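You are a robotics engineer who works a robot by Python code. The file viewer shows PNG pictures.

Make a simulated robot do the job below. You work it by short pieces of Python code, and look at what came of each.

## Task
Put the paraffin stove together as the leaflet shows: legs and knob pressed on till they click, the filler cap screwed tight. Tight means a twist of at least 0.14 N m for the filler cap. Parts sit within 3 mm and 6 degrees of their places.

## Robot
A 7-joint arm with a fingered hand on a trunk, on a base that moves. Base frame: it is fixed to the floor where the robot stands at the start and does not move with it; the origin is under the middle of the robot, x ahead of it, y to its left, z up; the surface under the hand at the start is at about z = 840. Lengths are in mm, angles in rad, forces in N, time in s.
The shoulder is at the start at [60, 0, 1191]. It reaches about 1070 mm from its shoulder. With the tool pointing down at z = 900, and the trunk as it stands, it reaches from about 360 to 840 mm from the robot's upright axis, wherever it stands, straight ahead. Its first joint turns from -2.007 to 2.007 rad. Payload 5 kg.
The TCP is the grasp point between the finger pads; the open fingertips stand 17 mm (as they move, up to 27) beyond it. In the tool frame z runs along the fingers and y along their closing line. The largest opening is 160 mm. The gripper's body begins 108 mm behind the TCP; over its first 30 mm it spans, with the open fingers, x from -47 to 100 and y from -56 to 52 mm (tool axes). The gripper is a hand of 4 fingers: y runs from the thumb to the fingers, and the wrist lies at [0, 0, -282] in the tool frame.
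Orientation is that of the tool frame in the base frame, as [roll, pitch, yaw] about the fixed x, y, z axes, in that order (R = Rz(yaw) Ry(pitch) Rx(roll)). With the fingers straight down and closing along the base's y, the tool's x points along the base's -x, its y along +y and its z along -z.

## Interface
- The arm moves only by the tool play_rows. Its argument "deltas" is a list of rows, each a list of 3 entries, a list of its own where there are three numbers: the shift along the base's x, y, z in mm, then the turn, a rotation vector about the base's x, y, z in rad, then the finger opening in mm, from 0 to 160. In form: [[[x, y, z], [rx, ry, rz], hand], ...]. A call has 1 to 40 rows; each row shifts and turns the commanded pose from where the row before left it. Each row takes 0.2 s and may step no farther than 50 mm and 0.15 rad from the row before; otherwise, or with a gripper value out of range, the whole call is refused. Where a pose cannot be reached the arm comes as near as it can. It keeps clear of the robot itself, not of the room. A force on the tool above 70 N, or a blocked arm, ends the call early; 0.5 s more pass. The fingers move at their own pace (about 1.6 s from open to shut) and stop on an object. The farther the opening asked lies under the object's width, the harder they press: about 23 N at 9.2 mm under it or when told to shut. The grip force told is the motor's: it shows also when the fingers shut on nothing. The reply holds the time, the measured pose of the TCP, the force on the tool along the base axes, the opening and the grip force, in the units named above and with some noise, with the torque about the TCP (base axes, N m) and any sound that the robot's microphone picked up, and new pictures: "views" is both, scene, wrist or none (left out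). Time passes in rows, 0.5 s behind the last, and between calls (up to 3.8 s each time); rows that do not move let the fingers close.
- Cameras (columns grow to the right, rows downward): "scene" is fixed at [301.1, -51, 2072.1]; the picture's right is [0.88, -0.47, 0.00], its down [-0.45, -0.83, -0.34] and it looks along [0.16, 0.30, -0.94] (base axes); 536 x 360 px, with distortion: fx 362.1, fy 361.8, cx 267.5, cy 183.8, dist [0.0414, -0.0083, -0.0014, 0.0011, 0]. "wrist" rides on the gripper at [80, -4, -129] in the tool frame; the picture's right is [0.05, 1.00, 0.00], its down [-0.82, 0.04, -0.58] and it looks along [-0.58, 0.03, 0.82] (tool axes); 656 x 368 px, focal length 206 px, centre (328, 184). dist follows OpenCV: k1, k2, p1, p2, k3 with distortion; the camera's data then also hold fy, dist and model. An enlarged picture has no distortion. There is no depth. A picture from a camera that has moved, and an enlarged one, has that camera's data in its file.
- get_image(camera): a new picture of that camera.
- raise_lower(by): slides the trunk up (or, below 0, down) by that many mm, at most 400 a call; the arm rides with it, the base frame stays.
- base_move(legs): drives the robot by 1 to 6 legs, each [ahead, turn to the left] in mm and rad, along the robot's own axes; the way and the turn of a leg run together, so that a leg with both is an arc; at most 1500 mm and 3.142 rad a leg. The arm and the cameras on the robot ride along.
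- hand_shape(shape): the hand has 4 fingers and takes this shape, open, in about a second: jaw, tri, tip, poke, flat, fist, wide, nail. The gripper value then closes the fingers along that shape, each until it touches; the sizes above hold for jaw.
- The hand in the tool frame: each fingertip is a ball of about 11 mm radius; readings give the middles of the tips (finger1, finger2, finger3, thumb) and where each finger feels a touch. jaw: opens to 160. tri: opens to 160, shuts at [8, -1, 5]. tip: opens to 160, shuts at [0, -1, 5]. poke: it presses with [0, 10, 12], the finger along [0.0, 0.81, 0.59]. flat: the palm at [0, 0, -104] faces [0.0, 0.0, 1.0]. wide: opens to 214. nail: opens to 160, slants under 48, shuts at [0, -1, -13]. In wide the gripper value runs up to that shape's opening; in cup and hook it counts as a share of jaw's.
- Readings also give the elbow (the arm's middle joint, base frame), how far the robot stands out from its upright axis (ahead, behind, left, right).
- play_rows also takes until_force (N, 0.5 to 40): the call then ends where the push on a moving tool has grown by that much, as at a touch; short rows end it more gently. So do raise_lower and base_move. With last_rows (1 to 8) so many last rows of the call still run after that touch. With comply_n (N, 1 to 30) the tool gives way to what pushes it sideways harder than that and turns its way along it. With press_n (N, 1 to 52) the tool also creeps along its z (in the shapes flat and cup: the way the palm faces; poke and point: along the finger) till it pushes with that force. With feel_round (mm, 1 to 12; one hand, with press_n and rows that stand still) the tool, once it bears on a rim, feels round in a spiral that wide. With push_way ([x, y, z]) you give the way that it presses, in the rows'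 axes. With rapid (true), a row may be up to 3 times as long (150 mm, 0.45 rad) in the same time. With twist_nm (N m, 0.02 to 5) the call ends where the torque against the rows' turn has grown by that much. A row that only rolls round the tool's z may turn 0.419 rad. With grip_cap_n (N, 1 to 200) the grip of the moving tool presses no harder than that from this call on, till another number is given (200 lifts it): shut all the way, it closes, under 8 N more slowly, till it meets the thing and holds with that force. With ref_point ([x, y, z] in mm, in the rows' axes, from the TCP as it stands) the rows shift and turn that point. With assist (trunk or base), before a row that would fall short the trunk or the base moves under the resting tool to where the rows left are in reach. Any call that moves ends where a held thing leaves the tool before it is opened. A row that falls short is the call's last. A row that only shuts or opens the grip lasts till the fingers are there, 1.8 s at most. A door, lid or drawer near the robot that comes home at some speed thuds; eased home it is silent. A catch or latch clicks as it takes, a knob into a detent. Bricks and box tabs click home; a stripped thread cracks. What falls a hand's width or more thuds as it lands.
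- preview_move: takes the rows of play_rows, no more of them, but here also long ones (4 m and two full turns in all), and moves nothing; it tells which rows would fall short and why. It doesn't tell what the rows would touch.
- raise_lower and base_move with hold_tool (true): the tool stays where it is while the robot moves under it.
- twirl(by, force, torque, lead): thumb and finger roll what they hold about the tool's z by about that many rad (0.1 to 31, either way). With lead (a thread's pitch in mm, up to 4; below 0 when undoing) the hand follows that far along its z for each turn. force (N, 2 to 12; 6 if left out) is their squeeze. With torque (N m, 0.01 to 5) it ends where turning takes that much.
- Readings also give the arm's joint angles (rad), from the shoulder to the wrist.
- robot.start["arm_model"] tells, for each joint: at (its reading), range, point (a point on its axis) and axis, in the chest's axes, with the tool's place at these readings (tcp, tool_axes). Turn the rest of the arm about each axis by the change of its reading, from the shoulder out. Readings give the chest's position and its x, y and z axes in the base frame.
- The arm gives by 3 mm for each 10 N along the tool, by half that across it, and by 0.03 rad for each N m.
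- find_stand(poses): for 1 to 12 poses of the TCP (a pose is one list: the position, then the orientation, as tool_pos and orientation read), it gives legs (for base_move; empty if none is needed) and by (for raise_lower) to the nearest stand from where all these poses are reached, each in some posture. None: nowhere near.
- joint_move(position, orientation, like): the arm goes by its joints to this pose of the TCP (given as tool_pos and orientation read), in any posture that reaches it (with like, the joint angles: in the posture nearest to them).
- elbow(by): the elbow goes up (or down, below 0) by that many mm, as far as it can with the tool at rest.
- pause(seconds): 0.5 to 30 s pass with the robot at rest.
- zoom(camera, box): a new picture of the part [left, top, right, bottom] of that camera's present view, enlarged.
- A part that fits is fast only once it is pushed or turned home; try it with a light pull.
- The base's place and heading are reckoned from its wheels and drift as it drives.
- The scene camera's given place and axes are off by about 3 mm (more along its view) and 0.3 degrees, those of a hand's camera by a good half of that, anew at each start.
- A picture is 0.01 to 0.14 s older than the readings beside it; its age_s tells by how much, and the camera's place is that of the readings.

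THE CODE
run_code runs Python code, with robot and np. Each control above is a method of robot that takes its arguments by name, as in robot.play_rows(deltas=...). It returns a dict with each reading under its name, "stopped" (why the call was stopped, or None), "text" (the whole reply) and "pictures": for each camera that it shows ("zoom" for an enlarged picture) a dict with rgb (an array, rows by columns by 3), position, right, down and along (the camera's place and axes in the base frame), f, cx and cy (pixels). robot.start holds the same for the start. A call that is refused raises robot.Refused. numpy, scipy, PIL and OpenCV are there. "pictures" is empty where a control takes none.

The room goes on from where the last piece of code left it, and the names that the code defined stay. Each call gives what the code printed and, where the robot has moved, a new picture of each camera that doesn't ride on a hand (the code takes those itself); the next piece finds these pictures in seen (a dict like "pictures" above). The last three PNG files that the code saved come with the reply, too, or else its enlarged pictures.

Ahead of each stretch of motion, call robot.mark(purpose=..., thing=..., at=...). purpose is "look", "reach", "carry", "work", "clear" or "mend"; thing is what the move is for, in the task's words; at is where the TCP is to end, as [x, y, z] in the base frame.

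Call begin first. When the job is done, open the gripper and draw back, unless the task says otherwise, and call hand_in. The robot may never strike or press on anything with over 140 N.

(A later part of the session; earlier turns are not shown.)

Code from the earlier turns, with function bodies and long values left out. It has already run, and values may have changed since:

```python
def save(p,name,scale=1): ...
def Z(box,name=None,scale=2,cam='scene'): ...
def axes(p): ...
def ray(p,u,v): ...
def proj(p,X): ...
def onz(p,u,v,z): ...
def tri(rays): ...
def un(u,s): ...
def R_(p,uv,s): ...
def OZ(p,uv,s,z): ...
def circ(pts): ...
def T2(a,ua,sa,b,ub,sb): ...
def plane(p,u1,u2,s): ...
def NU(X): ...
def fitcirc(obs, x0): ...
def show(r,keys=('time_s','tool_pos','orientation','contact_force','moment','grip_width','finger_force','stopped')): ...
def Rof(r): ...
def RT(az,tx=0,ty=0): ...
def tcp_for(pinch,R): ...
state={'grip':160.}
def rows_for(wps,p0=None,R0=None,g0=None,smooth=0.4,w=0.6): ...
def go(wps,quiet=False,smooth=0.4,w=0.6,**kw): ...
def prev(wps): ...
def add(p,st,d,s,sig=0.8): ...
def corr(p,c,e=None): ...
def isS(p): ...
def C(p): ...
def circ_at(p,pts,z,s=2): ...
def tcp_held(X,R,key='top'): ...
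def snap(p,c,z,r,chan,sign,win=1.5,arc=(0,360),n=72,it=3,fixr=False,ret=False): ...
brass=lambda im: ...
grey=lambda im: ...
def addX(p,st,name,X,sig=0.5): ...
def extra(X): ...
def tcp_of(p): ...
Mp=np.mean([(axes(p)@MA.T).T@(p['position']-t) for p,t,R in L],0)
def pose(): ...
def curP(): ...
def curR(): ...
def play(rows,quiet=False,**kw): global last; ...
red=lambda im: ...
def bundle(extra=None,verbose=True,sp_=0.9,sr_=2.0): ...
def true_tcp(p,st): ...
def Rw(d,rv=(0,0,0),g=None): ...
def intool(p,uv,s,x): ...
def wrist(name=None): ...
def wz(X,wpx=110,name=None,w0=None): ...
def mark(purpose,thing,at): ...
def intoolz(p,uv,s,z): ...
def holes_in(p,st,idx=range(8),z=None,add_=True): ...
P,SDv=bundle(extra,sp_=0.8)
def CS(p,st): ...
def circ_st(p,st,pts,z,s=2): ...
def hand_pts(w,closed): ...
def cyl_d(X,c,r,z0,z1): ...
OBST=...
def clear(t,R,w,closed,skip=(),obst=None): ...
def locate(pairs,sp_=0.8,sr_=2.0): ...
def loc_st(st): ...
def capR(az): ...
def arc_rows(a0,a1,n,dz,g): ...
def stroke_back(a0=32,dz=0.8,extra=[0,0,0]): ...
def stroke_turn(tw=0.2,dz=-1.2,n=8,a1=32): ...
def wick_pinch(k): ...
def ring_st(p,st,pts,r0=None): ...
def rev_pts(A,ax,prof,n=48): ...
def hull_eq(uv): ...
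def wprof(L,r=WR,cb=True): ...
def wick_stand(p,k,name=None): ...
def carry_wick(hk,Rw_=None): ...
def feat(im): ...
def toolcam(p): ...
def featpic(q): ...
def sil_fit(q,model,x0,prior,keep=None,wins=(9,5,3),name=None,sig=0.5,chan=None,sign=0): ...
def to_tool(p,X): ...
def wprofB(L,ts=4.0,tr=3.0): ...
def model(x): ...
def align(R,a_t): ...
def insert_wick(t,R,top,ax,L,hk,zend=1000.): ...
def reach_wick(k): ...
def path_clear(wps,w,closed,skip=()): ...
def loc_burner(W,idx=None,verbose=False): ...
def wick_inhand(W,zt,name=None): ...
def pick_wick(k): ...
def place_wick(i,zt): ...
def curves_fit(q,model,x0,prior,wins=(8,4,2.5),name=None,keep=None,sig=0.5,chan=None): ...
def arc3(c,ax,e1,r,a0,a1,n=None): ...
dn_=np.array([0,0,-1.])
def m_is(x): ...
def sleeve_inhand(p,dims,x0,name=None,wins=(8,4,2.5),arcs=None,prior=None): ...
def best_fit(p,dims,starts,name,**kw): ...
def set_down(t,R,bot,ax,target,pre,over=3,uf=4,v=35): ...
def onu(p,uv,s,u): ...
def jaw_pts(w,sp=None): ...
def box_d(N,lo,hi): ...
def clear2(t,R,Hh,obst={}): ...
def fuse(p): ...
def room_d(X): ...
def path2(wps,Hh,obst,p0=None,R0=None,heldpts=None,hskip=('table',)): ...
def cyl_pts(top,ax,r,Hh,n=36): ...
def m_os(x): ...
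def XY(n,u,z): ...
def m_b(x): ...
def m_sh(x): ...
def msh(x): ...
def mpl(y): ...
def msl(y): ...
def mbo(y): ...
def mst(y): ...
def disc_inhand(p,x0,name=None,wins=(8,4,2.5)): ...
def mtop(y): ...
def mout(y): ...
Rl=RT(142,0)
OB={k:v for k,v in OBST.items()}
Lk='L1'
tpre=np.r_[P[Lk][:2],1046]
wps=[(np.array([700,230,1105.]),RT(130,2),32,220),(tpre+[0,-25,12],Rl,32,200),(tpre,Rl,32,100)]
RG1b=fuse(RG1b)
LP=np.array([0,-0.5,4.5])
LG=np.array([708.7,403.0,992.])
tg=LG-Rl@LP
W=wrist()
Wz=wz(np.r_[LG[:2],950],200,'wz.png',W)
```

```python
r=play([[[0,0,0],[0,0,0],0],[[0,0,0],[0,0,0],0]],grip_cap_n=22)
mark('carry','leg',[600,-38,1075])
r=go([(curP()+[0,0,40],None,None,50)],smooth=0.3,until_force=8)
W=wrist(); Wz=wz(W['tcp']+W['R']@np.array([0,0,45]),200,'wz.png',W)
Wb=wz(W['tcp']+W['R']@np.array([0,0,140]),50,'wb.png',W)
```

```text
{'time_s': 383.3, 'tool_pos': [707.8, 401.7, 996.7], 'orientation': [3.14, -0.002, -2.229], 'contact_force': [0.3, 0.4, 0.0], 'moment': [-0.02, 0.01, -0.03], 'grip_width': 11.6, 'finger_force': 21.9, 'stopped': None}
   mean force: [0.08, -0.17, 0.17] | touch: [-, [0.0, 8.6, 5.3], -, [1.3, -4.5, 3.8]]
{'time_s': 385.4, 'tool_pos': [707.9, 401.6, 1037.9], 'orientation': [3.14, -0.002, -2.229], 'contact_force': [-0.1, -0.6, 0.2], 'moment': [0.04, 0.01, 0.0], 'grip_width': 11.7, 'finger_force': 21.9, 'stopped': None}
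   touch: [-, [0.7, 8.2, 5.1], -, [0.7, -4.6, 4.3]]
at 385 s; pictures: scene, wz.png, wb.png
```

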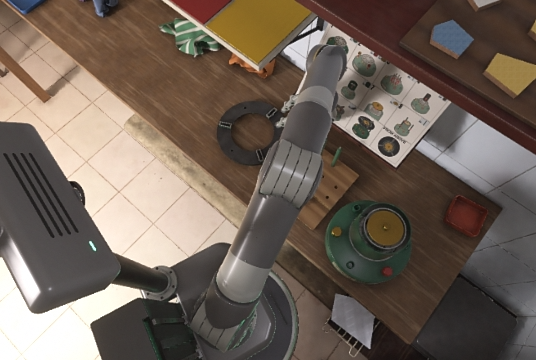

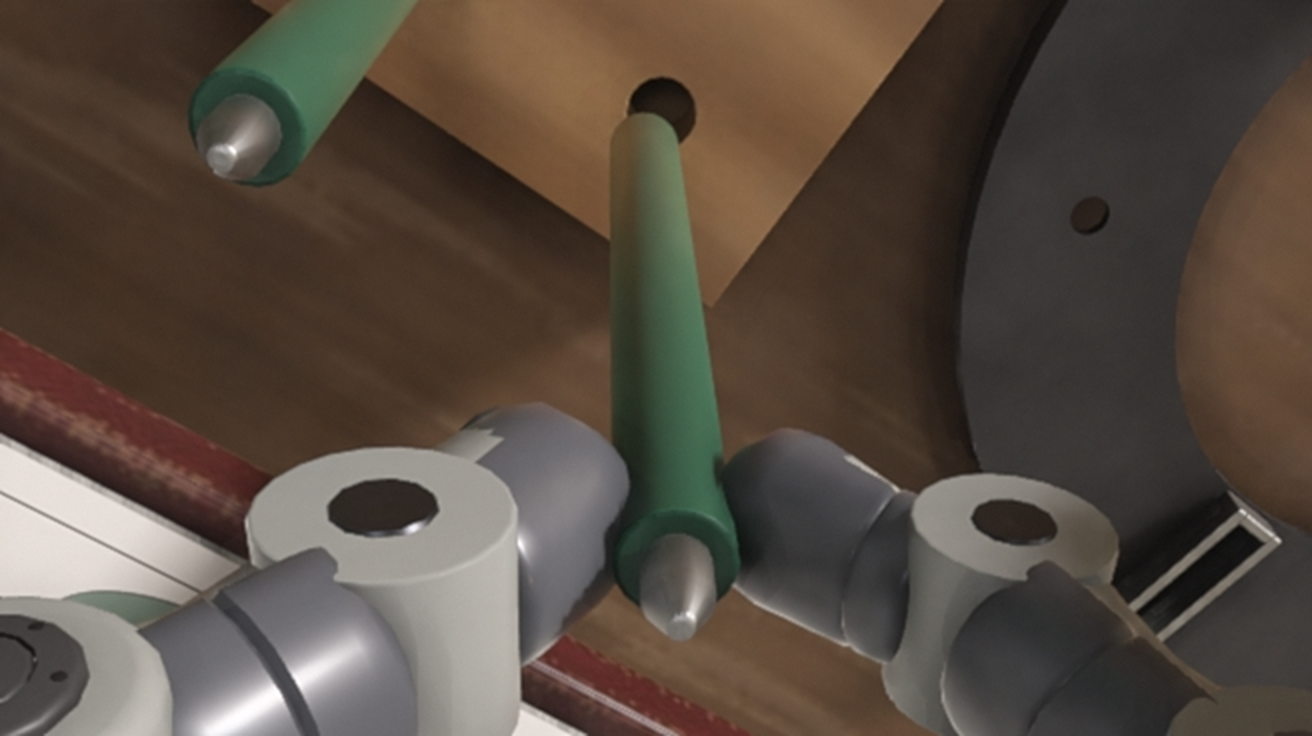

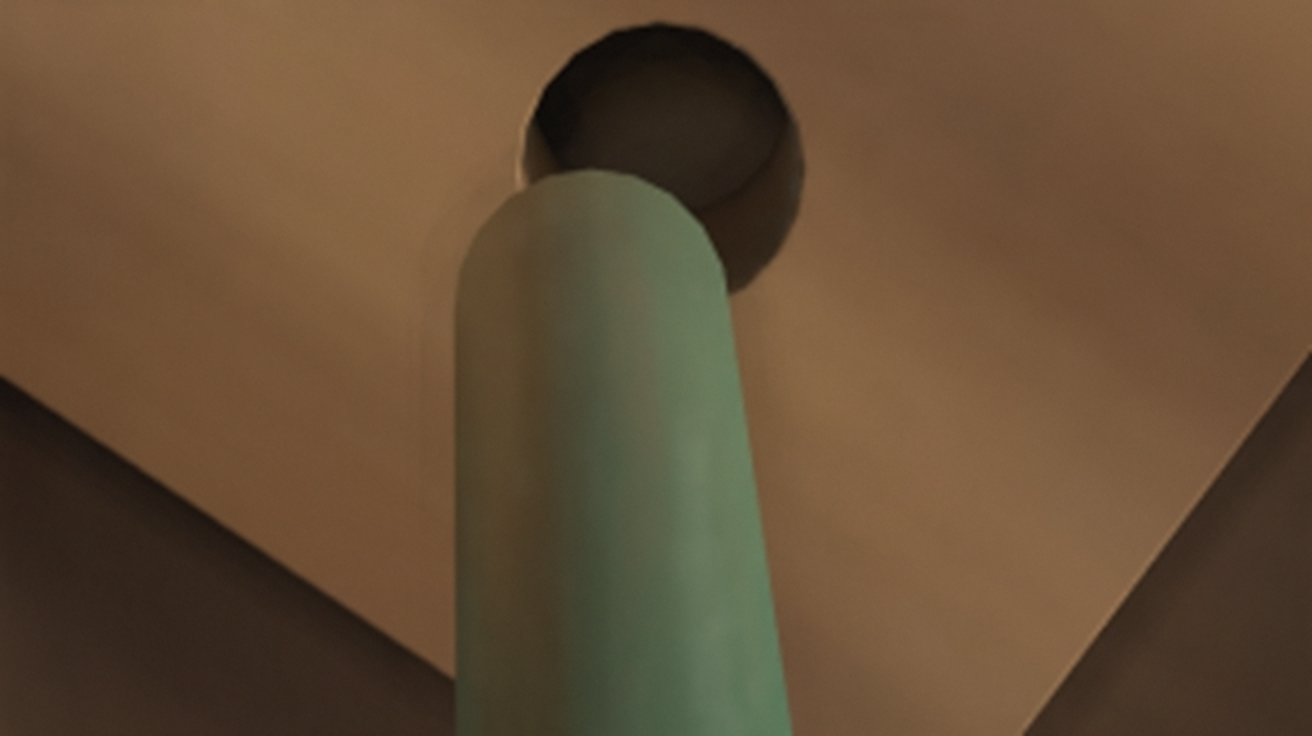

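```python
print('hole top',circ_at(Wb,[(518,170),(660,22),(805,165),(560,62),(765,62),(770,255)],865.5))
for z in (841,844,846,848,850): print(z,circ_at(Wb,[(700,205),(750,177),(787,112),(553,170),(533,120)],z))
green=lambda im:(im[...,1]-im[...,0])*200/(im.sum(2)+30)
def leg_model(x,L):
    A=np.array([x[0],x[1],x[2]]); a=np.array([x[3]/100,x[4]/100,1.]); a/=np.linalg.norm(a); return A,a
def leg_inhand(W,x0,L=154.5,name=None,wins=(10,5,2.5),freeL=False,smax=None):
    A0,a0=leg_model(x0,L)
    pt=wz(W['tcp']+W['R']@(A0+a0*20),110,None,W); pb=wz(W['tcp']+W['R']@(A0+a0*(L-25 if smax is None else smax-15)),70,None,W); e=np.array([1.,0,0])
    def sil(A,a,s0,s1,n=25):
        out=[]
        for sg in (1,-1):
            pts=[]
            for s in np.linspace(s0,s1,n):
                c=A+a*s; v=Mp-c; v-=a*(v@a); d=np.linalg.norm(v); v/=d; w=np.cross(a,v); k=7/d
                pts.append(c+7*(k*v+sg*np.sqrt(1-k*k)*w))
            out.append(np.array(pts))
        return out
    def mt(x):
        A,a=leg_model(x,L); return [arc3(A+a*0.3,a,e,6.6,-75,75,20),arc3(A-a*13,a,e,1.5,0,360,16),arc3(A,a,e,4,-70,70,16)]+sil(A,a,22,60)
    xt,m1,n1=curves_fit(toolcam(pt),mt,x0,lambda x:np.array([(x[2]-x0[2])/3,(x[3]-x0[3])/3,(x[4]-x0[4])/10,x[0]/1.0]),wins=wins,name=name and 't'+name)
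    A=xt[:3]
    def mb(y):
        _,a=leg_model(np.r_[A,y[:2]],L); LL=y[2]
        return (sil(A,a,LL-60,LL-2)+[arc3(A+a*LL,a,e,7,-80,80,30)]) if smax is None else sil(A,a,smax-50,smax)
    y,m2,n2=curves_fit(toolcam(pb),mb,[xt[3],xt[4],L],lambda y:np.array([(y[2]-L)/(10 if freeL else 0.05)]),wins=(wins[0]*2,)+wins,name=name and 'b'+name)
    x=np.r_[A,y[:2]]; A,a=leg_model(x,L); print(' leg in hand',x,'L',round(y[2],1),'res',m1,n1,m2,n2,'foot',A+a*y[2])
    return x,A,a,A+a*y[2]
xl,A,a,foot=leg_inhand(W,[0,2,-3.5,0,-4.],name='leg.png')
_=leg_inhand(W,xl,freeL=True,wins=(4,2.5))
```

```text
hole top (array([708.91, 401.99]), np.float64(7.71774252815723), np.float64(0.11787070679548002))
841 (array([709.96, 402.98]), np.float64(7.79613953839765), np.float64(0.1507591346583877))
844 (array([709.53, 402.38]), np.float64(7.724814113292088), np.float64(0.1493798674814575))
846 (array([709.24, 401.97]), np.float64(7.677263829877613), np.float64(0.148460356030993))
848 (array([708.95, 401.57]), np.float64(7.6297135464843455), np.float64(0.1475408445794727))
850 (array([708.67, 401.16]), np.float64(7.582163263112685), np.float64(0.14662133312922057))
 leg in hand [-0.21  2.5  -4.38  0.03 -3.76] L 154.5 res 0.26 86 0.23 79 foot [ -0.17  -3.3  150.01]
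 leg in hand [-0.41  2.57 -4.43  0.04 -3.77] L 155.4 res 0.2 82 0.25 80 foot [ -0.35  -3.29 150.85]
at 385 s; pictures: tleg.png, bleg.png
```

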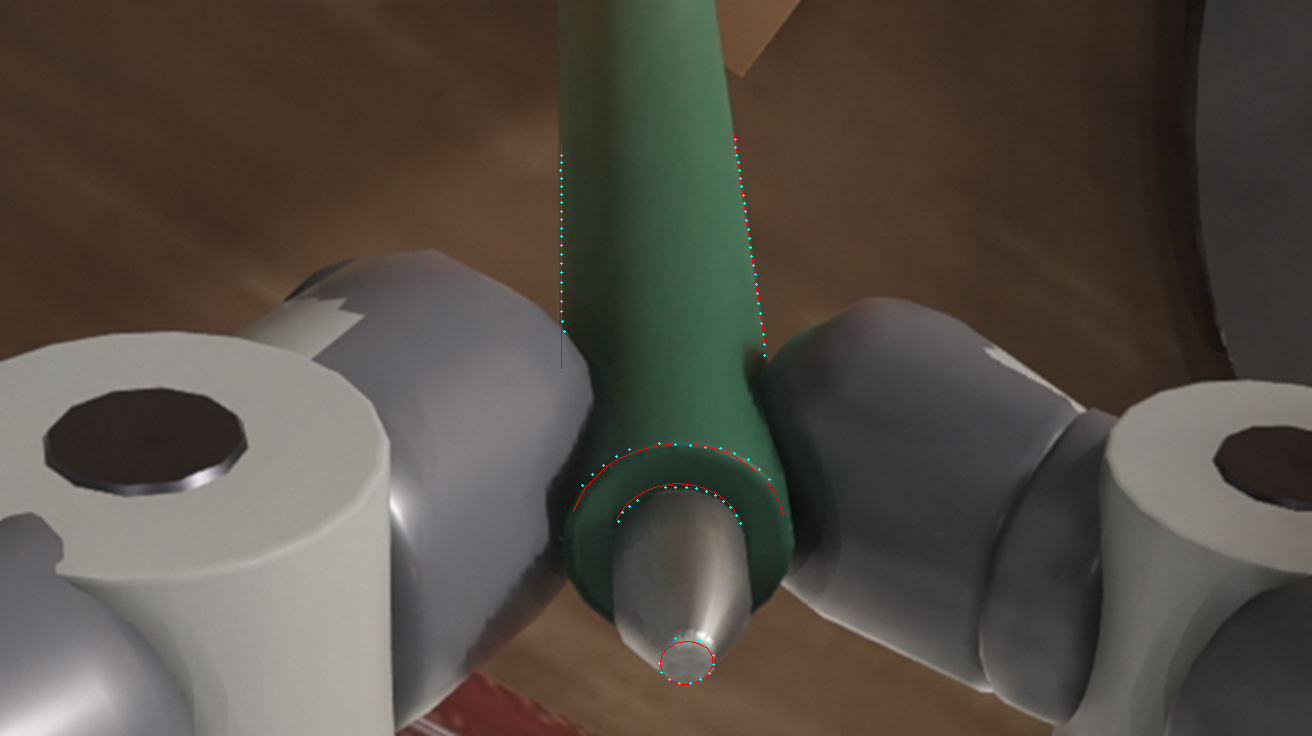

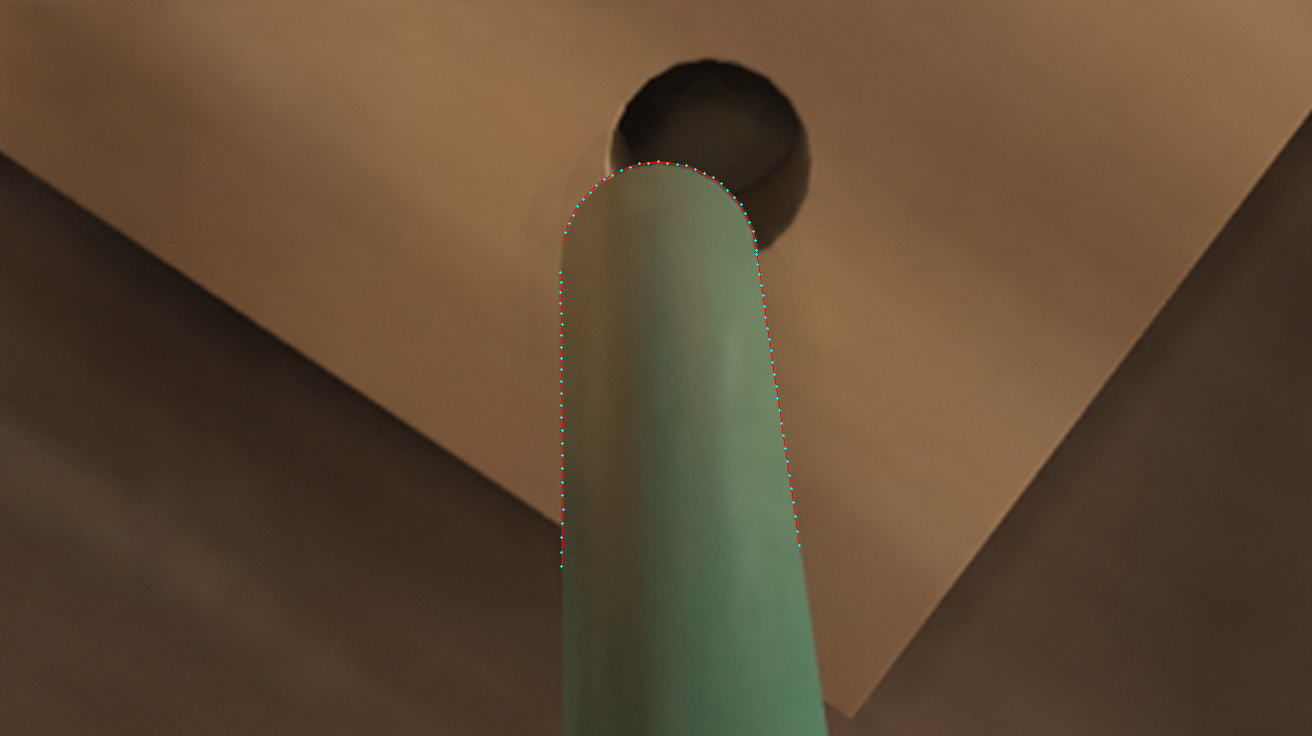

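```python
def leg_carry(sock,Rn,mids,foot,a,A,skip,dry=False):
    Rb=align(Rn,a); th=np.array(sock)+[0,0,9]-Rb@foot
    wps=[(np.array(m,float),align(R_m,a),None,v) for m,R_m,v in mids]+[(th+[0,0,12],Rb,None,150),(th,Rb,None,50)]
    OB={k:v for k,v in OBST.items() if k not in skip}; OB['sup']=((560,290),75,841,873); OB['block']=((690,330),110,841,866)
    print(path2(wps,hand_pts(14,True),OB,heldpts=cyl_pts(A,a,7,155,12)))
    print('end',path2([(th-[0,0,30],Rb,None,50)],hand_pts(22,True),OB,p0=th,R0=Rb))
    if dry: prev(wps+[(th-[0,0,30],Rb,None,50)])
    return wps
SK={'F':np.array([600.17,-37.97,923.2]),'L':np.array([716.46,107.29,923.5]),'R':np.array([786.95,-67.12,923.4])}
wps=leg_carry(SK['F'],RT(122,0),[((660,300,1085),RT(138,0),180),((585,70,1108),RT(127,0),200)],foot,a,A,('L1',),dry=True)
```

```text
[(7.7, 'held-sF', [601.0, -40.0, 1082.0]), (20.3, 'shield', [601.0, -40.0, 1082.0]), (21.8, 'held-cap', [592.0, 85.0, 1105.0]), (21.9, 'held-plate', [599.0, -27.0, 1094.0]), (23.5, 'L2', [701.0, 385.0, 1047.0])]
end [(17.6, 'shield', [601.0, -40.0, 1063.0]), (33.3, 'outer', [601.0, -40.0, 1063.0]), (42.3, 'spr', [601.0, -40.0, 1067.0]), (58.3, 'inner', [601.0, -40.0, 1063.0]), (67.1, 'rim', [601.0, -40.0, 1052.0])]
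every row is in reach
fingertips at the last pose, as now bent (base frame): [[517.0, 35.0, 1056.0], [590.0, -26.0, 1047.0], [572.0, 59.0, 1051.0], [607.0, -52.0, 1048.0]]
at 385 s; pictures: scene
```

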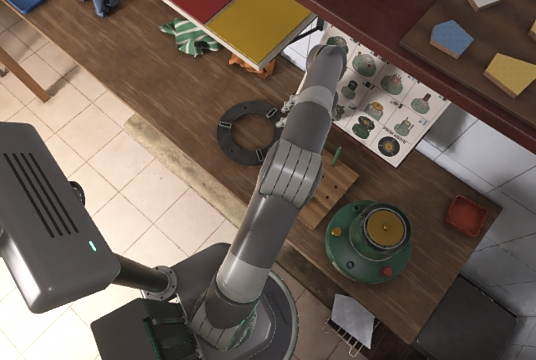

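```python
r=go(wps,smooth=0.5)
W=wrist('w.png')
xl,A,a,foot=leg_inhand(W,xl,L=155,wins=(4,2.5))
Wb=wz(SK['F']+[0,0,5],60,'wb.png',W); print(Wb['tcp']+Wb['R']@foot, Wb['R']@a)
```

```text
{'time_s': 389.1, 'tool_pos': [600.3, -39.5, 1080.0], 'orientation': [3.1, 0.0, -2.587], 'contact_force': [-0.1, -0.7, -1.3], 'moment': [-0.01, 0.01, 0.01], 'grip_width': 11.7, 'finger_force': 21.7, 'stopped': None}
   touch: [-, [-0.3, 7.5, 4.3], -, [0.9, -6.4, 4.2]]
 leg in hand [ 0.42  2.36 -5.07  0.56 -4.33] L 155.0 res 0.2 87 0.46 74 foot [  1.29  -4.35 149.79]
[599.69 -38.34 930.79] [-0. -0. -1.]
at 389 s; pictures: scene, w.png, wb.png
```

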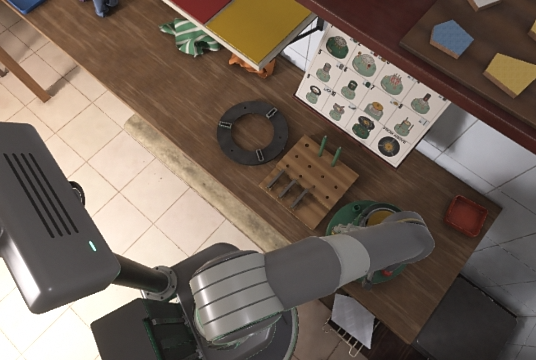

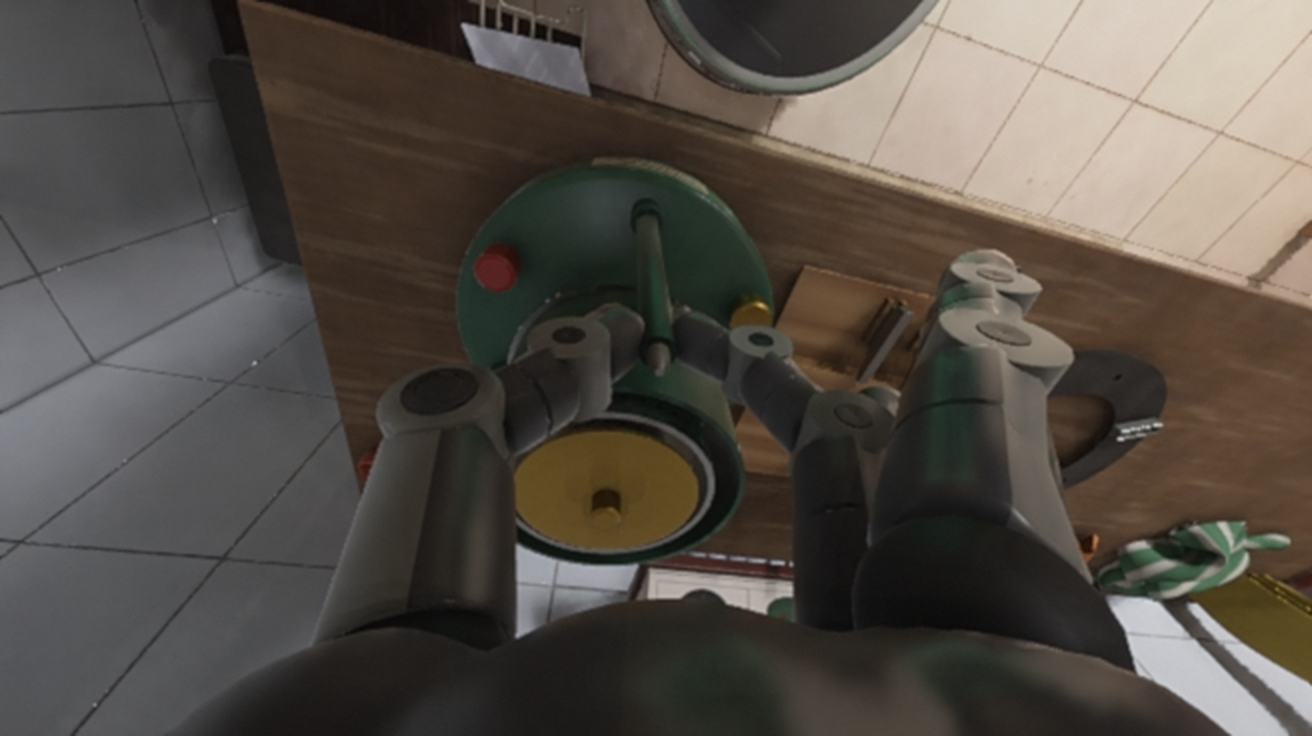

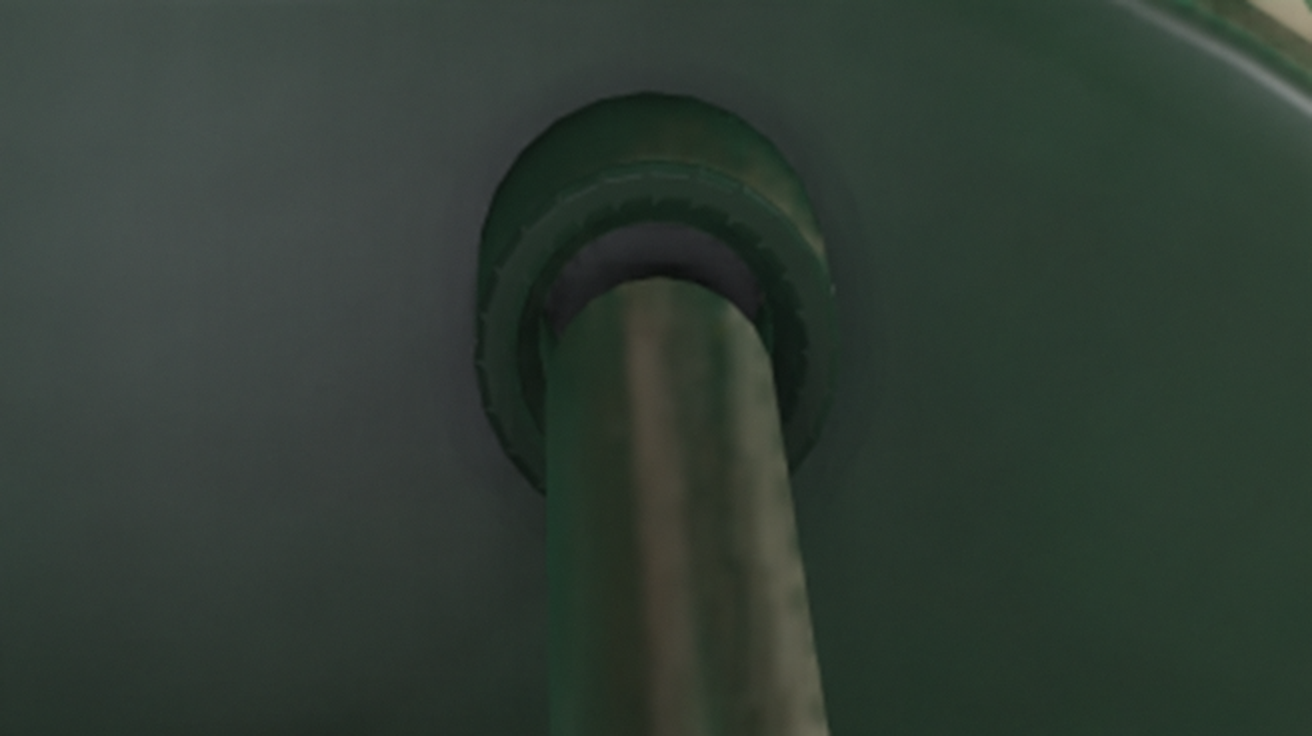

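```python
sc=circ_at(Wb,[(517,350),(810,345),(655,197),(558,243),(765,240),(527,400),(798,405)],923.2); so=circ_at(Wb,[(474,345),(837,330),(655,160),(520,228),(790,222),(500,440),(815,440)],922.5)
fz=(Wb['tcp']+Wb['R']@foot)[2]
ft=circ_at(Wb,[(660,277),(548,375),(773,365),(590,302),(735,305),(560,335),(760,333)],fz)
print(sc,so,ft,fz)
```

```text
(array([600.08, -37.32]), np.float64(9.141287243995002), np.float64(0.019309764404052653)) (array([600.57, -37.45]), np.float64(11.38275757275805), np.float64(0.06925196487881864)) (array([600.79, -37.24]), np.float64(7.0649775556062915), np.float64(0.03763057654565953)) 930.7885665543132
at 389 s; pictures: none, as the robot has not moved
```

```python
t=Wb['tcp'].copy(); state['pose']=(t,W['R'])
mark('work','leg',t-[0,0,27])
r=go([(t+[-0.5,-0.1,-4],None,None,20),(t+[-0.5,-0.1,-32],None,None,20)],until_force=4,smooth=0.1)
print('foot z',curP()[2]-149.8)
W=wrist(); Wb=wz(SK['F']+[0,0,5],60,'wb.png',W)
```

```text
{'time_s': 391.4, 'tool_pos': [598.2, -39.7, 1055.2], 'orientation': [3.102, 0.002, -2.585], 'contact_force': [2.0, -0.6, -1.8], 'moment': [0.0, 0.02, 0.02], 'grip_width': 12.0, 'finger_force': 22.0, 'stopped': "stopped in row 9: the force on the tool changed by as much as was asked; the commanded pose now lies on the row's line, as far along as the tool got"}
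   touch: [-, [0.0, 8.5, 4.9], -, [1.5, -6.5, 4.5]] | heard: snap | stopped in row 9: the force on the tool changed by as much as was asked; the commanded pose now lies on the row's line, as far along as the tool got
foot z 905.9159743139278
at 391 s; pictures: scene, wb.png
```

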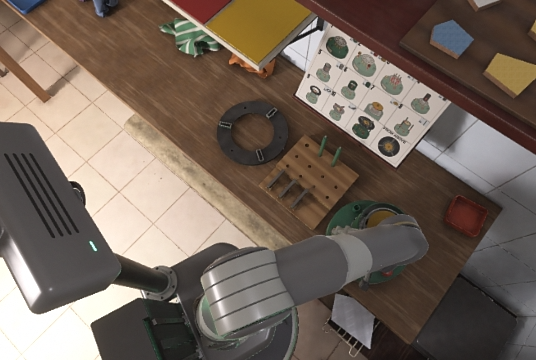

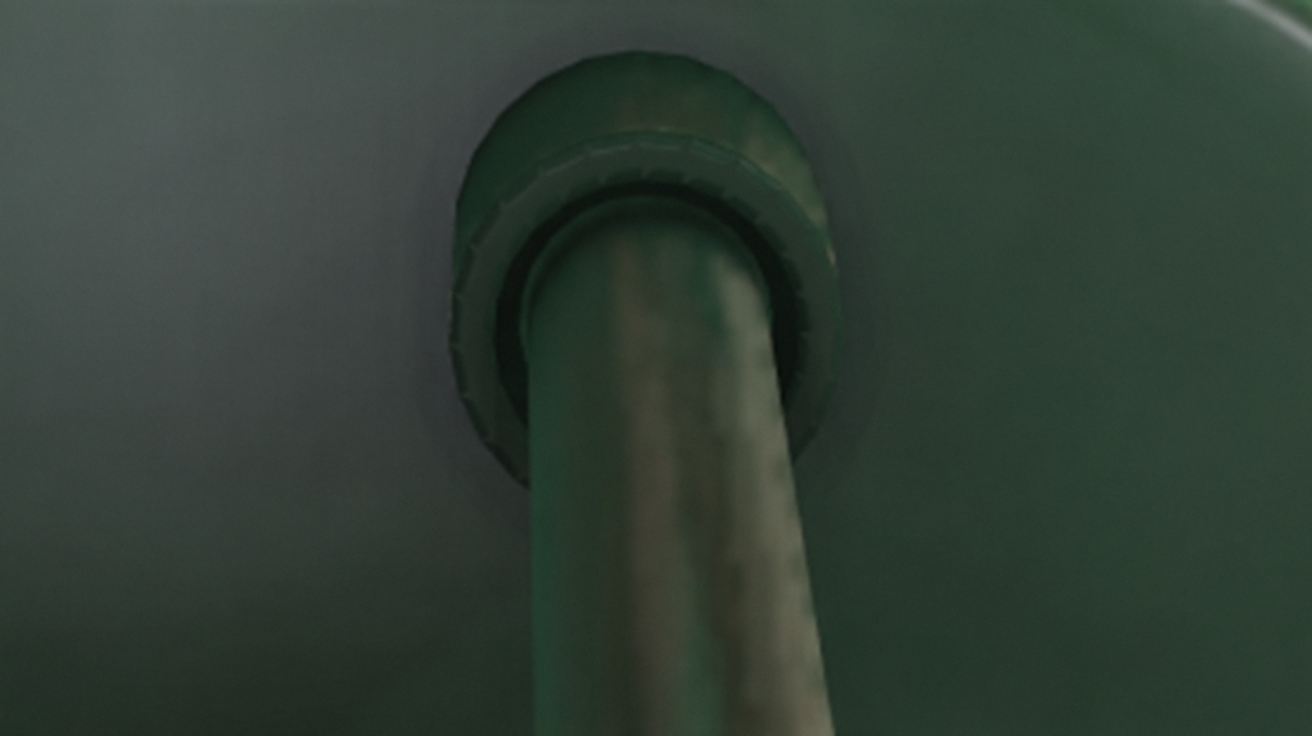

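```python
z0=curP()[2]
r=play([[[0,0,-1.0],[0,0,0],0]]*6,until_force=10)
z1=r['tool_pos'][2]
r=play([[[0,0,0.8],[0,0,0],0]]*5+[[[0,0,0],[0,0,0],0]]*2,until_force=max(3,r['contact_force'][2]+4))
print(z0,z1,r['tool_pos'][2])
```

```text
{'time_s': 393.3, 'tool_pos': [599.4, -39.8, 1054.8], 'orientation': [3.102, 0.002, -2.585], 'contact_force': [2.5, -0.4, 2.2], 'moment': [0.02, 0.0, -0.06], 'grip_width': 12.3, 'finger_force': 22.3, 'stopped': "stopped in row 6: the force on the tool changed by as much as was asked; the commanded pose now lies on the row's line, as far along as the tool got"}
   touch: [-, [-0.9, 8.2, 5.3], -, [0.9, -5.4, 1.9]] | stopped in row 6: the force on the tool changed by as much as was asked; the commanded pose now lies on the row's line, as far along as the tool got
{'time_s': 394.6, 'tool_pos': [599.1, -39.6, 1055.2], 'orientation': [3.102, 0.002, -2.585], 'contact_force': [4.7, -0.3, -2.4], 'moment': [0.01, -0.03, 0.02], 'grip_width': 11.9, 'finger_force': 21.6, 'stopped': "stopped in row 4: the force on the tool changed by as much as was asked; the commanded pose now lies on the row's line, as far along as the tool got"}
   touch: [-, [-0.3, 8.0, 4.6], -, [0.6, -6.4, 2.5]] | stopped in row 4: the force on the tool changed by as much as was asked; the commanded pose now lies on the row's line, as far along as the tool got
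1055.7159743139277 1054.8 1055.2
at 395 s; pictures: scene
```

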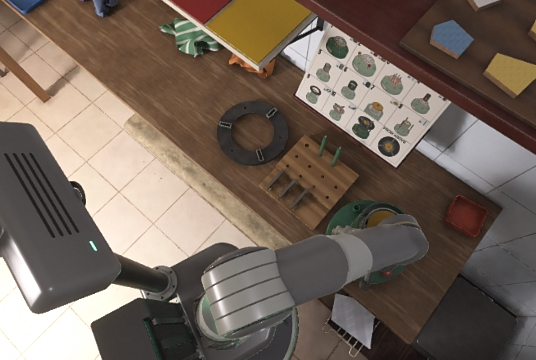

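```python
OBST.pop('L1',None); OBST['legF']=(SK['F'][:2],7.2,920,1074)
def leg_next(Lk,Rl,mids):
    t=curP(); R=curR(); mark('clear','leg',t+[0,0,50])
    play([[[0,0,0],[0,0,0],28]],quiet=True)
    go([(t+[0,0,48],R,28,100)],smooth=0.2,quiet=True)
    W=wrist()
    tpre=np.r_[P[Lk][:2],1040]-Rl@LP; mark('reach','leg',tpre-[0,0,48])
    wps=mids+[(tpre+[-8,-22,14],Rl,32,200),(tpre,Rl,32,100)]
    print(path2(wps,hand_pts(32,False),OBST))
    print(path2([(tpre-[0,0,48],Rl,32,50)],hand_pts(32,False),{k:v for k,v in OBST.items() if k!=Lk},p0=tpre,R0=Rl))
    return W,wps
Rl=RT(142,-6)
W0,wps=leg_next('L2',Rl,[(np.array([635,90,1112.]),RT(130,-2),32,200)])
prev(wps)
Wz=wz(np.r_[SK['F'][:2],1040],160,'wz.png',W0)
```

```text
[(15.8, 'legF', [605.0, -17.0, 1105.0]), (18.6, 'L2', [730.0, 347.0, 1044.0]), (23.5, 'shield', [609.0, -3.0, 1106.0]), (25.2, 'outer', [619.0, 31.0, 1108.0]), (26.0, 'L3', [726.0, 337.0, 1050.0])]
[(14.4, 'L3', [730.0, 347.0, 996.0]), (34.7, 'ledge', [730.0, 347.0, 996.0]), (40.6, 'leaf', [730.0, 347.0, 996.0]), (103.2, 'red', [730.0, 347.0, 1043.0]), (137.5, 'table', [730.0, 347.0, 996.0])]
every row is in reach
fingertips at the last pose, as now bent (base frame): [[614.0, 401.0, 1062.0], [709.0, 362.0, 1037.0], [655.0, 444.0, 1050.0], [750.0, 330.0, 1040.0]]
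at 398 s; pictures: scene, wz.png
```

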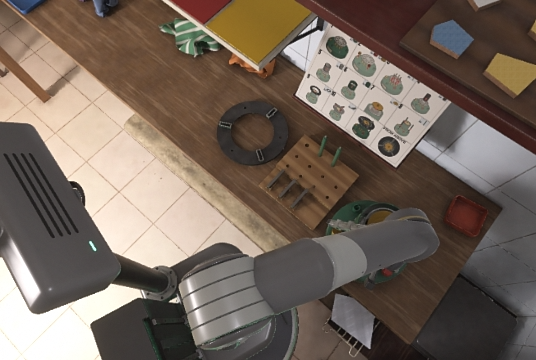

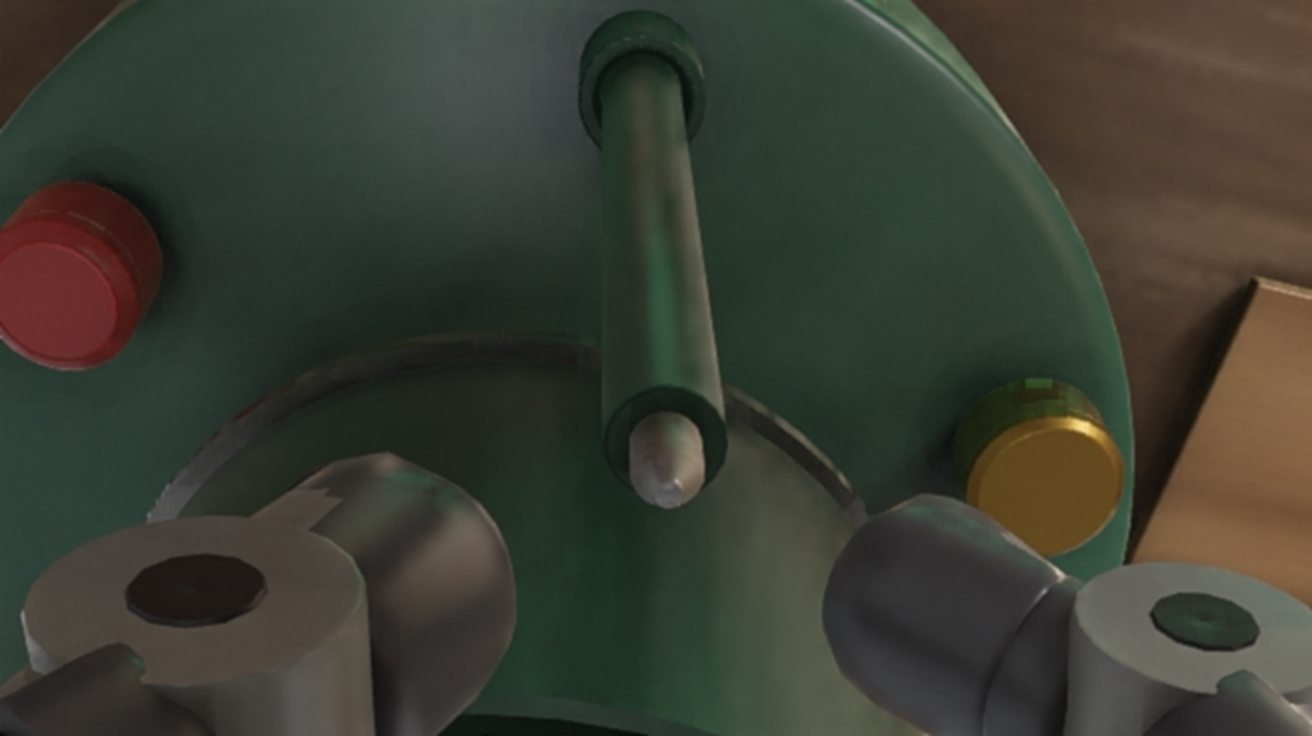

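```python
for z in (1071,1073,1075): print('pin F',z,OZ(C(Wz),(669,490),2,z))
print(circ_at(Wz,[(605,440),(726,442),(665,385),(622,402),(708,402),(612,468),(720,470)],1059.5))
PINF=Wz
r=go(wps,smooth=0.5)
def leg_stand(W,c0,zs=1000.8,name='fit.png'):
    p=wz(np.r_[c0[:2],zs-25],130,None,W); q=C(p); e=W['R'][:,0]; cam=q['position']
    def m(x):
        A=np.array([x[0],x[1],x[2]]); a=dn_; out=[arc3(A+a*0.3,a,e,6.6,-75,75,20),arc3(A-a*13,a,e,1.5,0,360,16)]
        for sg in (1,-1):
            pts=[]
            for s in np.linspace(8,60,25):
                c=A+a*s; v=cam-c; v-=a*(v@a); d=np.linalg.norm(v); v/=d; w=np.cross(a,v); k=7/d; pts.append(c+7*(k*v+sg*np.sqrt(1-k*k)*w))
            out.append(np.array(pts))
        return out
    x,med,n=curves_fit(q,m,[c0[0],c0[1],zs],lambda x:np.array([(x[2]-zs)/0.5]),wins=(10,5,2.5),name=name); print(' leg at',x,med,n); return x
W=wrist(); xs=leg_stand(W,P['L2'])
```

```text
pin F 1071 [ 600.33  -37.24 1071.  ]
pin F 1073 [ 599.52  -37.88 1073.  ]
pin F 1075 [ 598.71  -38.52 1075.  ]
(array([600.34, -37.22]), np.float64(6.906336560892889), np.float64(0.10593129540621447))
{'time_s': 401.1, 'tool_pos': [729.1, 348.0, 1043.4], 'orientation': [3.139, -0.105, -2.237], 'contact_force': [0.3, 0.4, -0.1], 'moment': [0.0, 0.03, -0.01], 'grip_width': 30.5, 'finger_force': 0.1, 'stopped': None}
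 leg at [ 729.7   345.6  1000.85] 0.26 84
at 401 s; pictures: scene, fit.png
```

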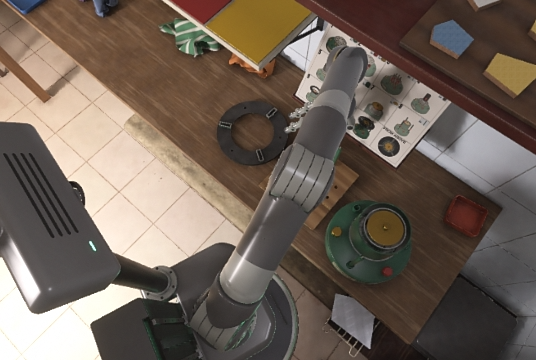

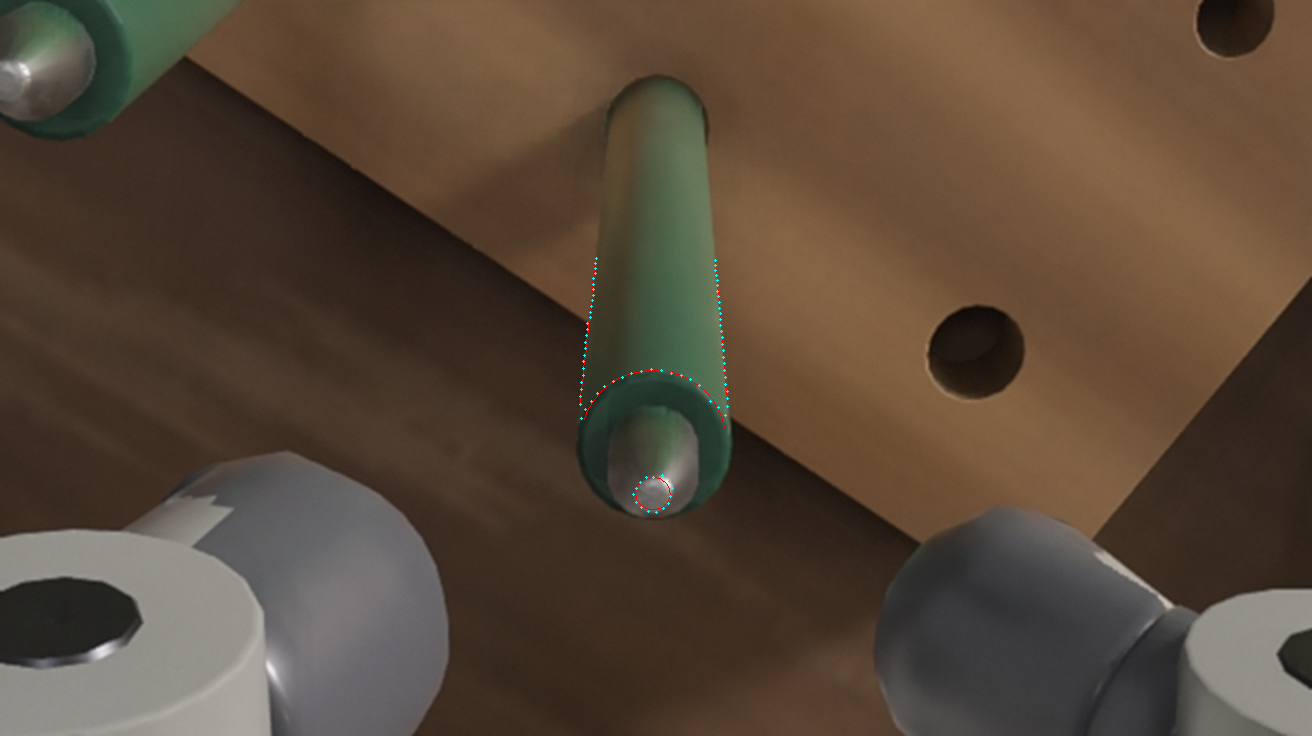

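```python
LP=np.array([0,1.2,4.5])
def leg_pick(W,xs,Rl,dest):
    state['pose']=(W['tcp'],W['R']); tg=np.r_[xs[:2],992]-Rl@LP; mark('reach','leg',tg)
    r=go([(tg+[0,0,30],Rl,32,60),(tg,Rl,32,40)],smooth=0.3,until_force=3)
    if r['stopped'] or any(t is not None for t in (r.get('touch') or [])): print('TOUCH'); return None
    W=wrist(); x2=leg_stand(W,xs,name=None); d=to_tool(W,np.r_[x2[:2],992]); print(' in tool',d)
    if abs(d[0])>2 or abs(d[1]-1)>3: print('OFF'); return None
    r=play([[[0,0,0],[0,0,0],0],[[0,0,0],[0,0,0],0]],grip_cap_n=22)
    mark('carry','leg',dest)
    r=go([(curP()+[0,0,36],None,None,50)],smooth=0.3,until_force=8)
    W=wrist(); a0=W['R'].T@dn_; A0=np.array([0,2.3,4.5])-8.7*a0
    return leg_inhand(W,[A0[0],A0[1],A0[2],100*a0[0]/a0[2],100*a0[1]/a0[2]-2],L=155,name='leg.png')
res=leg_pick(W,xs,Rl,np.r_[SK['L'][:2],1055])
if res:
    xl,A,a,foot=res; print(curR()@a)
    wps=leg_carry(SK['L'],RT(140,-6),[((712,280,1080),RT(141,-6),150)],foot,a,A,('L2',),dry=True)
```

```text
{'time_s': 403.5, 'tool_pos': [728.8, 344.0, 995.7], 'orientation': [3.139, -0.102, -2.235], 'contact_force': [-0.2, -0.2, 1.0], 'moment': [0.03, 0.0, 0.0], 'grip_width': 30.5, 'finger_force': 0.1, 'stopped': None}
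 leg at [ 730.    345.71 1000.96] 0.27 84
 in tool [-0.86  1.79  3.92]
{'time_s': 405.4, 'tool_pos': [728.6, 344.1, 995.7], 'orientation': [3.139, -0.102, -2.234], 'contact_force': [-0.3, 0.0, -0.4], 'moment': [0.01, 0.05, 0.02], 'grip_width': 10.5, 'finger_force': 22.1, 'stopped': None}
   mean force: [-0.16, 0.06, 0.08] | touch: [-, [-0.8, 7.6, 6.1], -, [-1.0, -6.9, 3.6]]
{'time_s': 407.3, 'tool_pos': [728.3, 345.0, 1032.5], 'orientation': [3.14, -0.102, -2.234], 'contact_force': [-0.5, 0.1, 0.5], 'moment': [0.0, 0.01, 0.02], 'grip_width': 10.6, 'finger_force': 22.5, 'stopped': None}
   touch: [-, [0.7, 7.0, 4.5], -, [-0.6, -7.4, 3.7]]
 leg in hand [  0.01   2.75  -3.01 -11.06  -4.06] L 155.0 res 0.79 93 0.64 66 foot [-17.02  -3.5  150.93]
[ 0.04 -0.02 -1.  ]
[(8.5, 'held-sL', [718.0, 105.0, 1084.0]), (13.6, 'shield', [718.0, 105.0, 1084.0]), (16.7, 'held-block', [729.0, 341.0, 1035.0]), (20.2, 'L3', [726.0, 329.0, 1044.0]), (20.8, 'held-L3', [717.0, 297.0, 1067.0])]
end [(6.1, 'shield', [718.0, 105.0, 1054.0]), (21.7, 'outer', [718.0, 105.0, 1054.0]), (30.6, 'spr', [718.0, 105.0, 1054.0]), (46.7, 'inner', [718.0, 105.0, 1054.0]), (65.2, 'rim', [718.0, 105.0, 1054.0])]
every row is in reach
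fingertips at the last pose, as now bent (base frame): [[625.0, 143.0, 1057.0], [706.0, 114.0, 1049.0], [664.0, 188.0, 1051.0], [729.0, 95.0, 1051.0]]
at 407 s; pictures: scene, tleg.png, bleg.png
```

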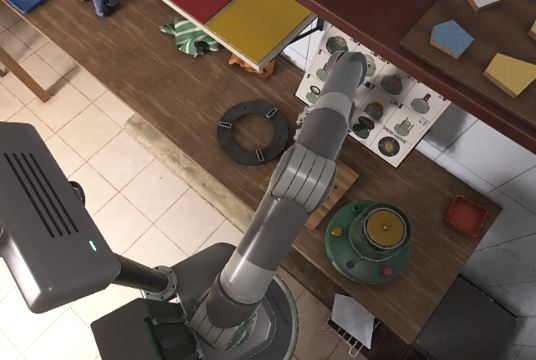

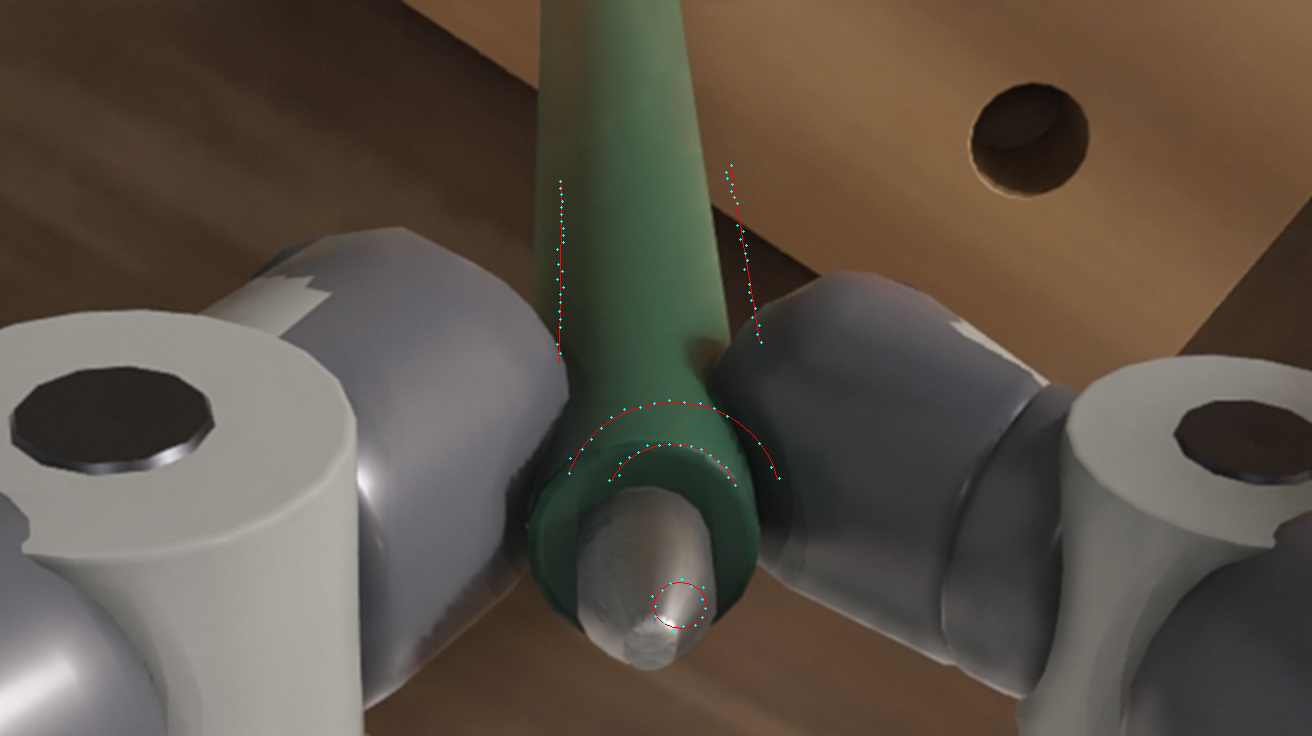

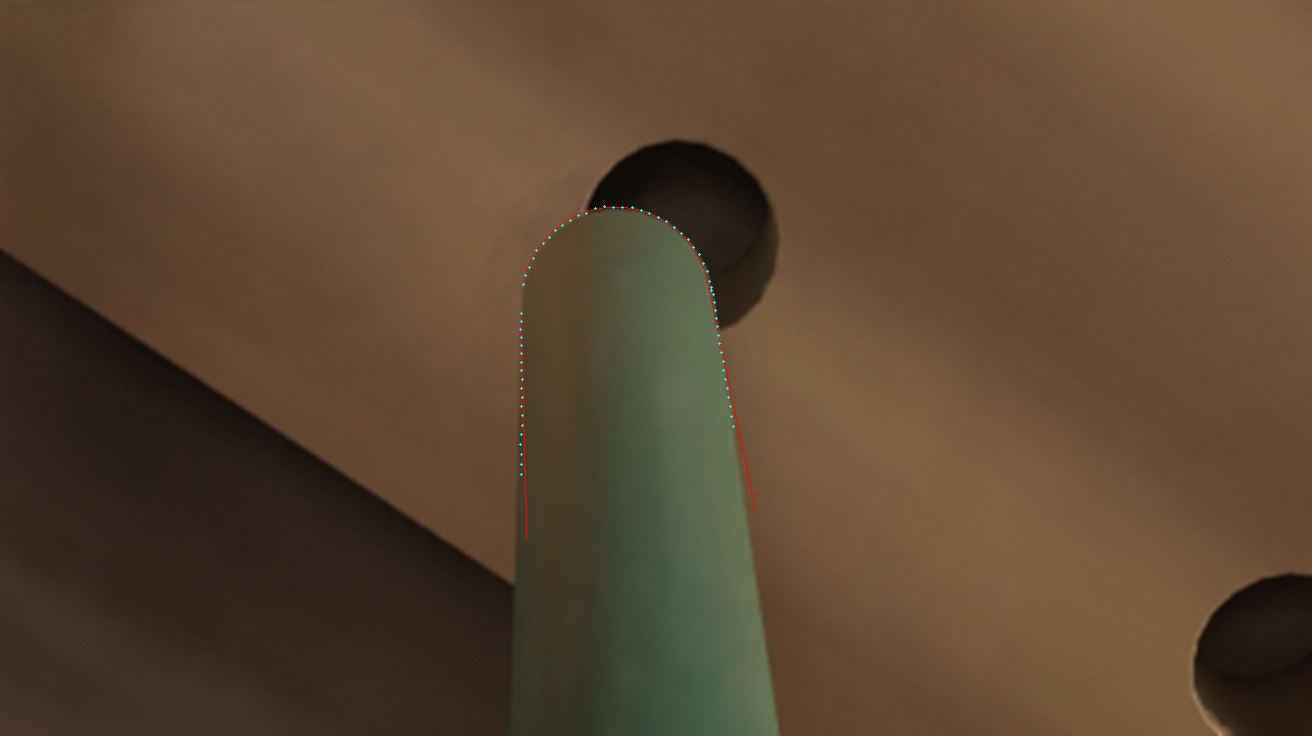

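```python
W=wrist()
xl,A,a,foot=leg_inhand(W,[-0.8,0.7,-5.2,-10.2,-2.7],L=155,name='leg.png'); print(W['R']@a)
wps=leg_carry(SK['L'],RT(141,-6),[((712,280,1080),RT(141,-6),150)],foot,a,A,('L2',),dry=False)
```

```text
leg in hand [  0.12   0.97  -7.02 -10.33  -2.74] L 155.0 res 0.23 76 0.23 80 foot [-15.81  -3.26 147.1 ]
[ 0.02 -0.02 -1.  ]
[(8.5, 'held-sL', [717.0, 106.0, 1080.0]), (12.4, 'shield', [717.0, 106.0, 1080.0]), (19.7, 'held-L3', [717.0, 297.0, 1067.0]), (20.2, 'L3', [726.0, 329.0, 1044.0]), (20.7, 'held-block', [729.0, 341.0, 1035.0])]
end [(6.7, 'shield', [717.0, 106.0, 1050.0]), (22.2, 'outer', [717.0, 106.0, 1050.0]), (30.9, 'spr', [717.0, 106.0, 1050.0]), (47.2, 'inner', [717.0, 106.0, 1050.0]), (62.0, 'rim', [717.0, 106.0, 1050.0])]
at 407 s; pictures: tleg.png, bleg.png
```

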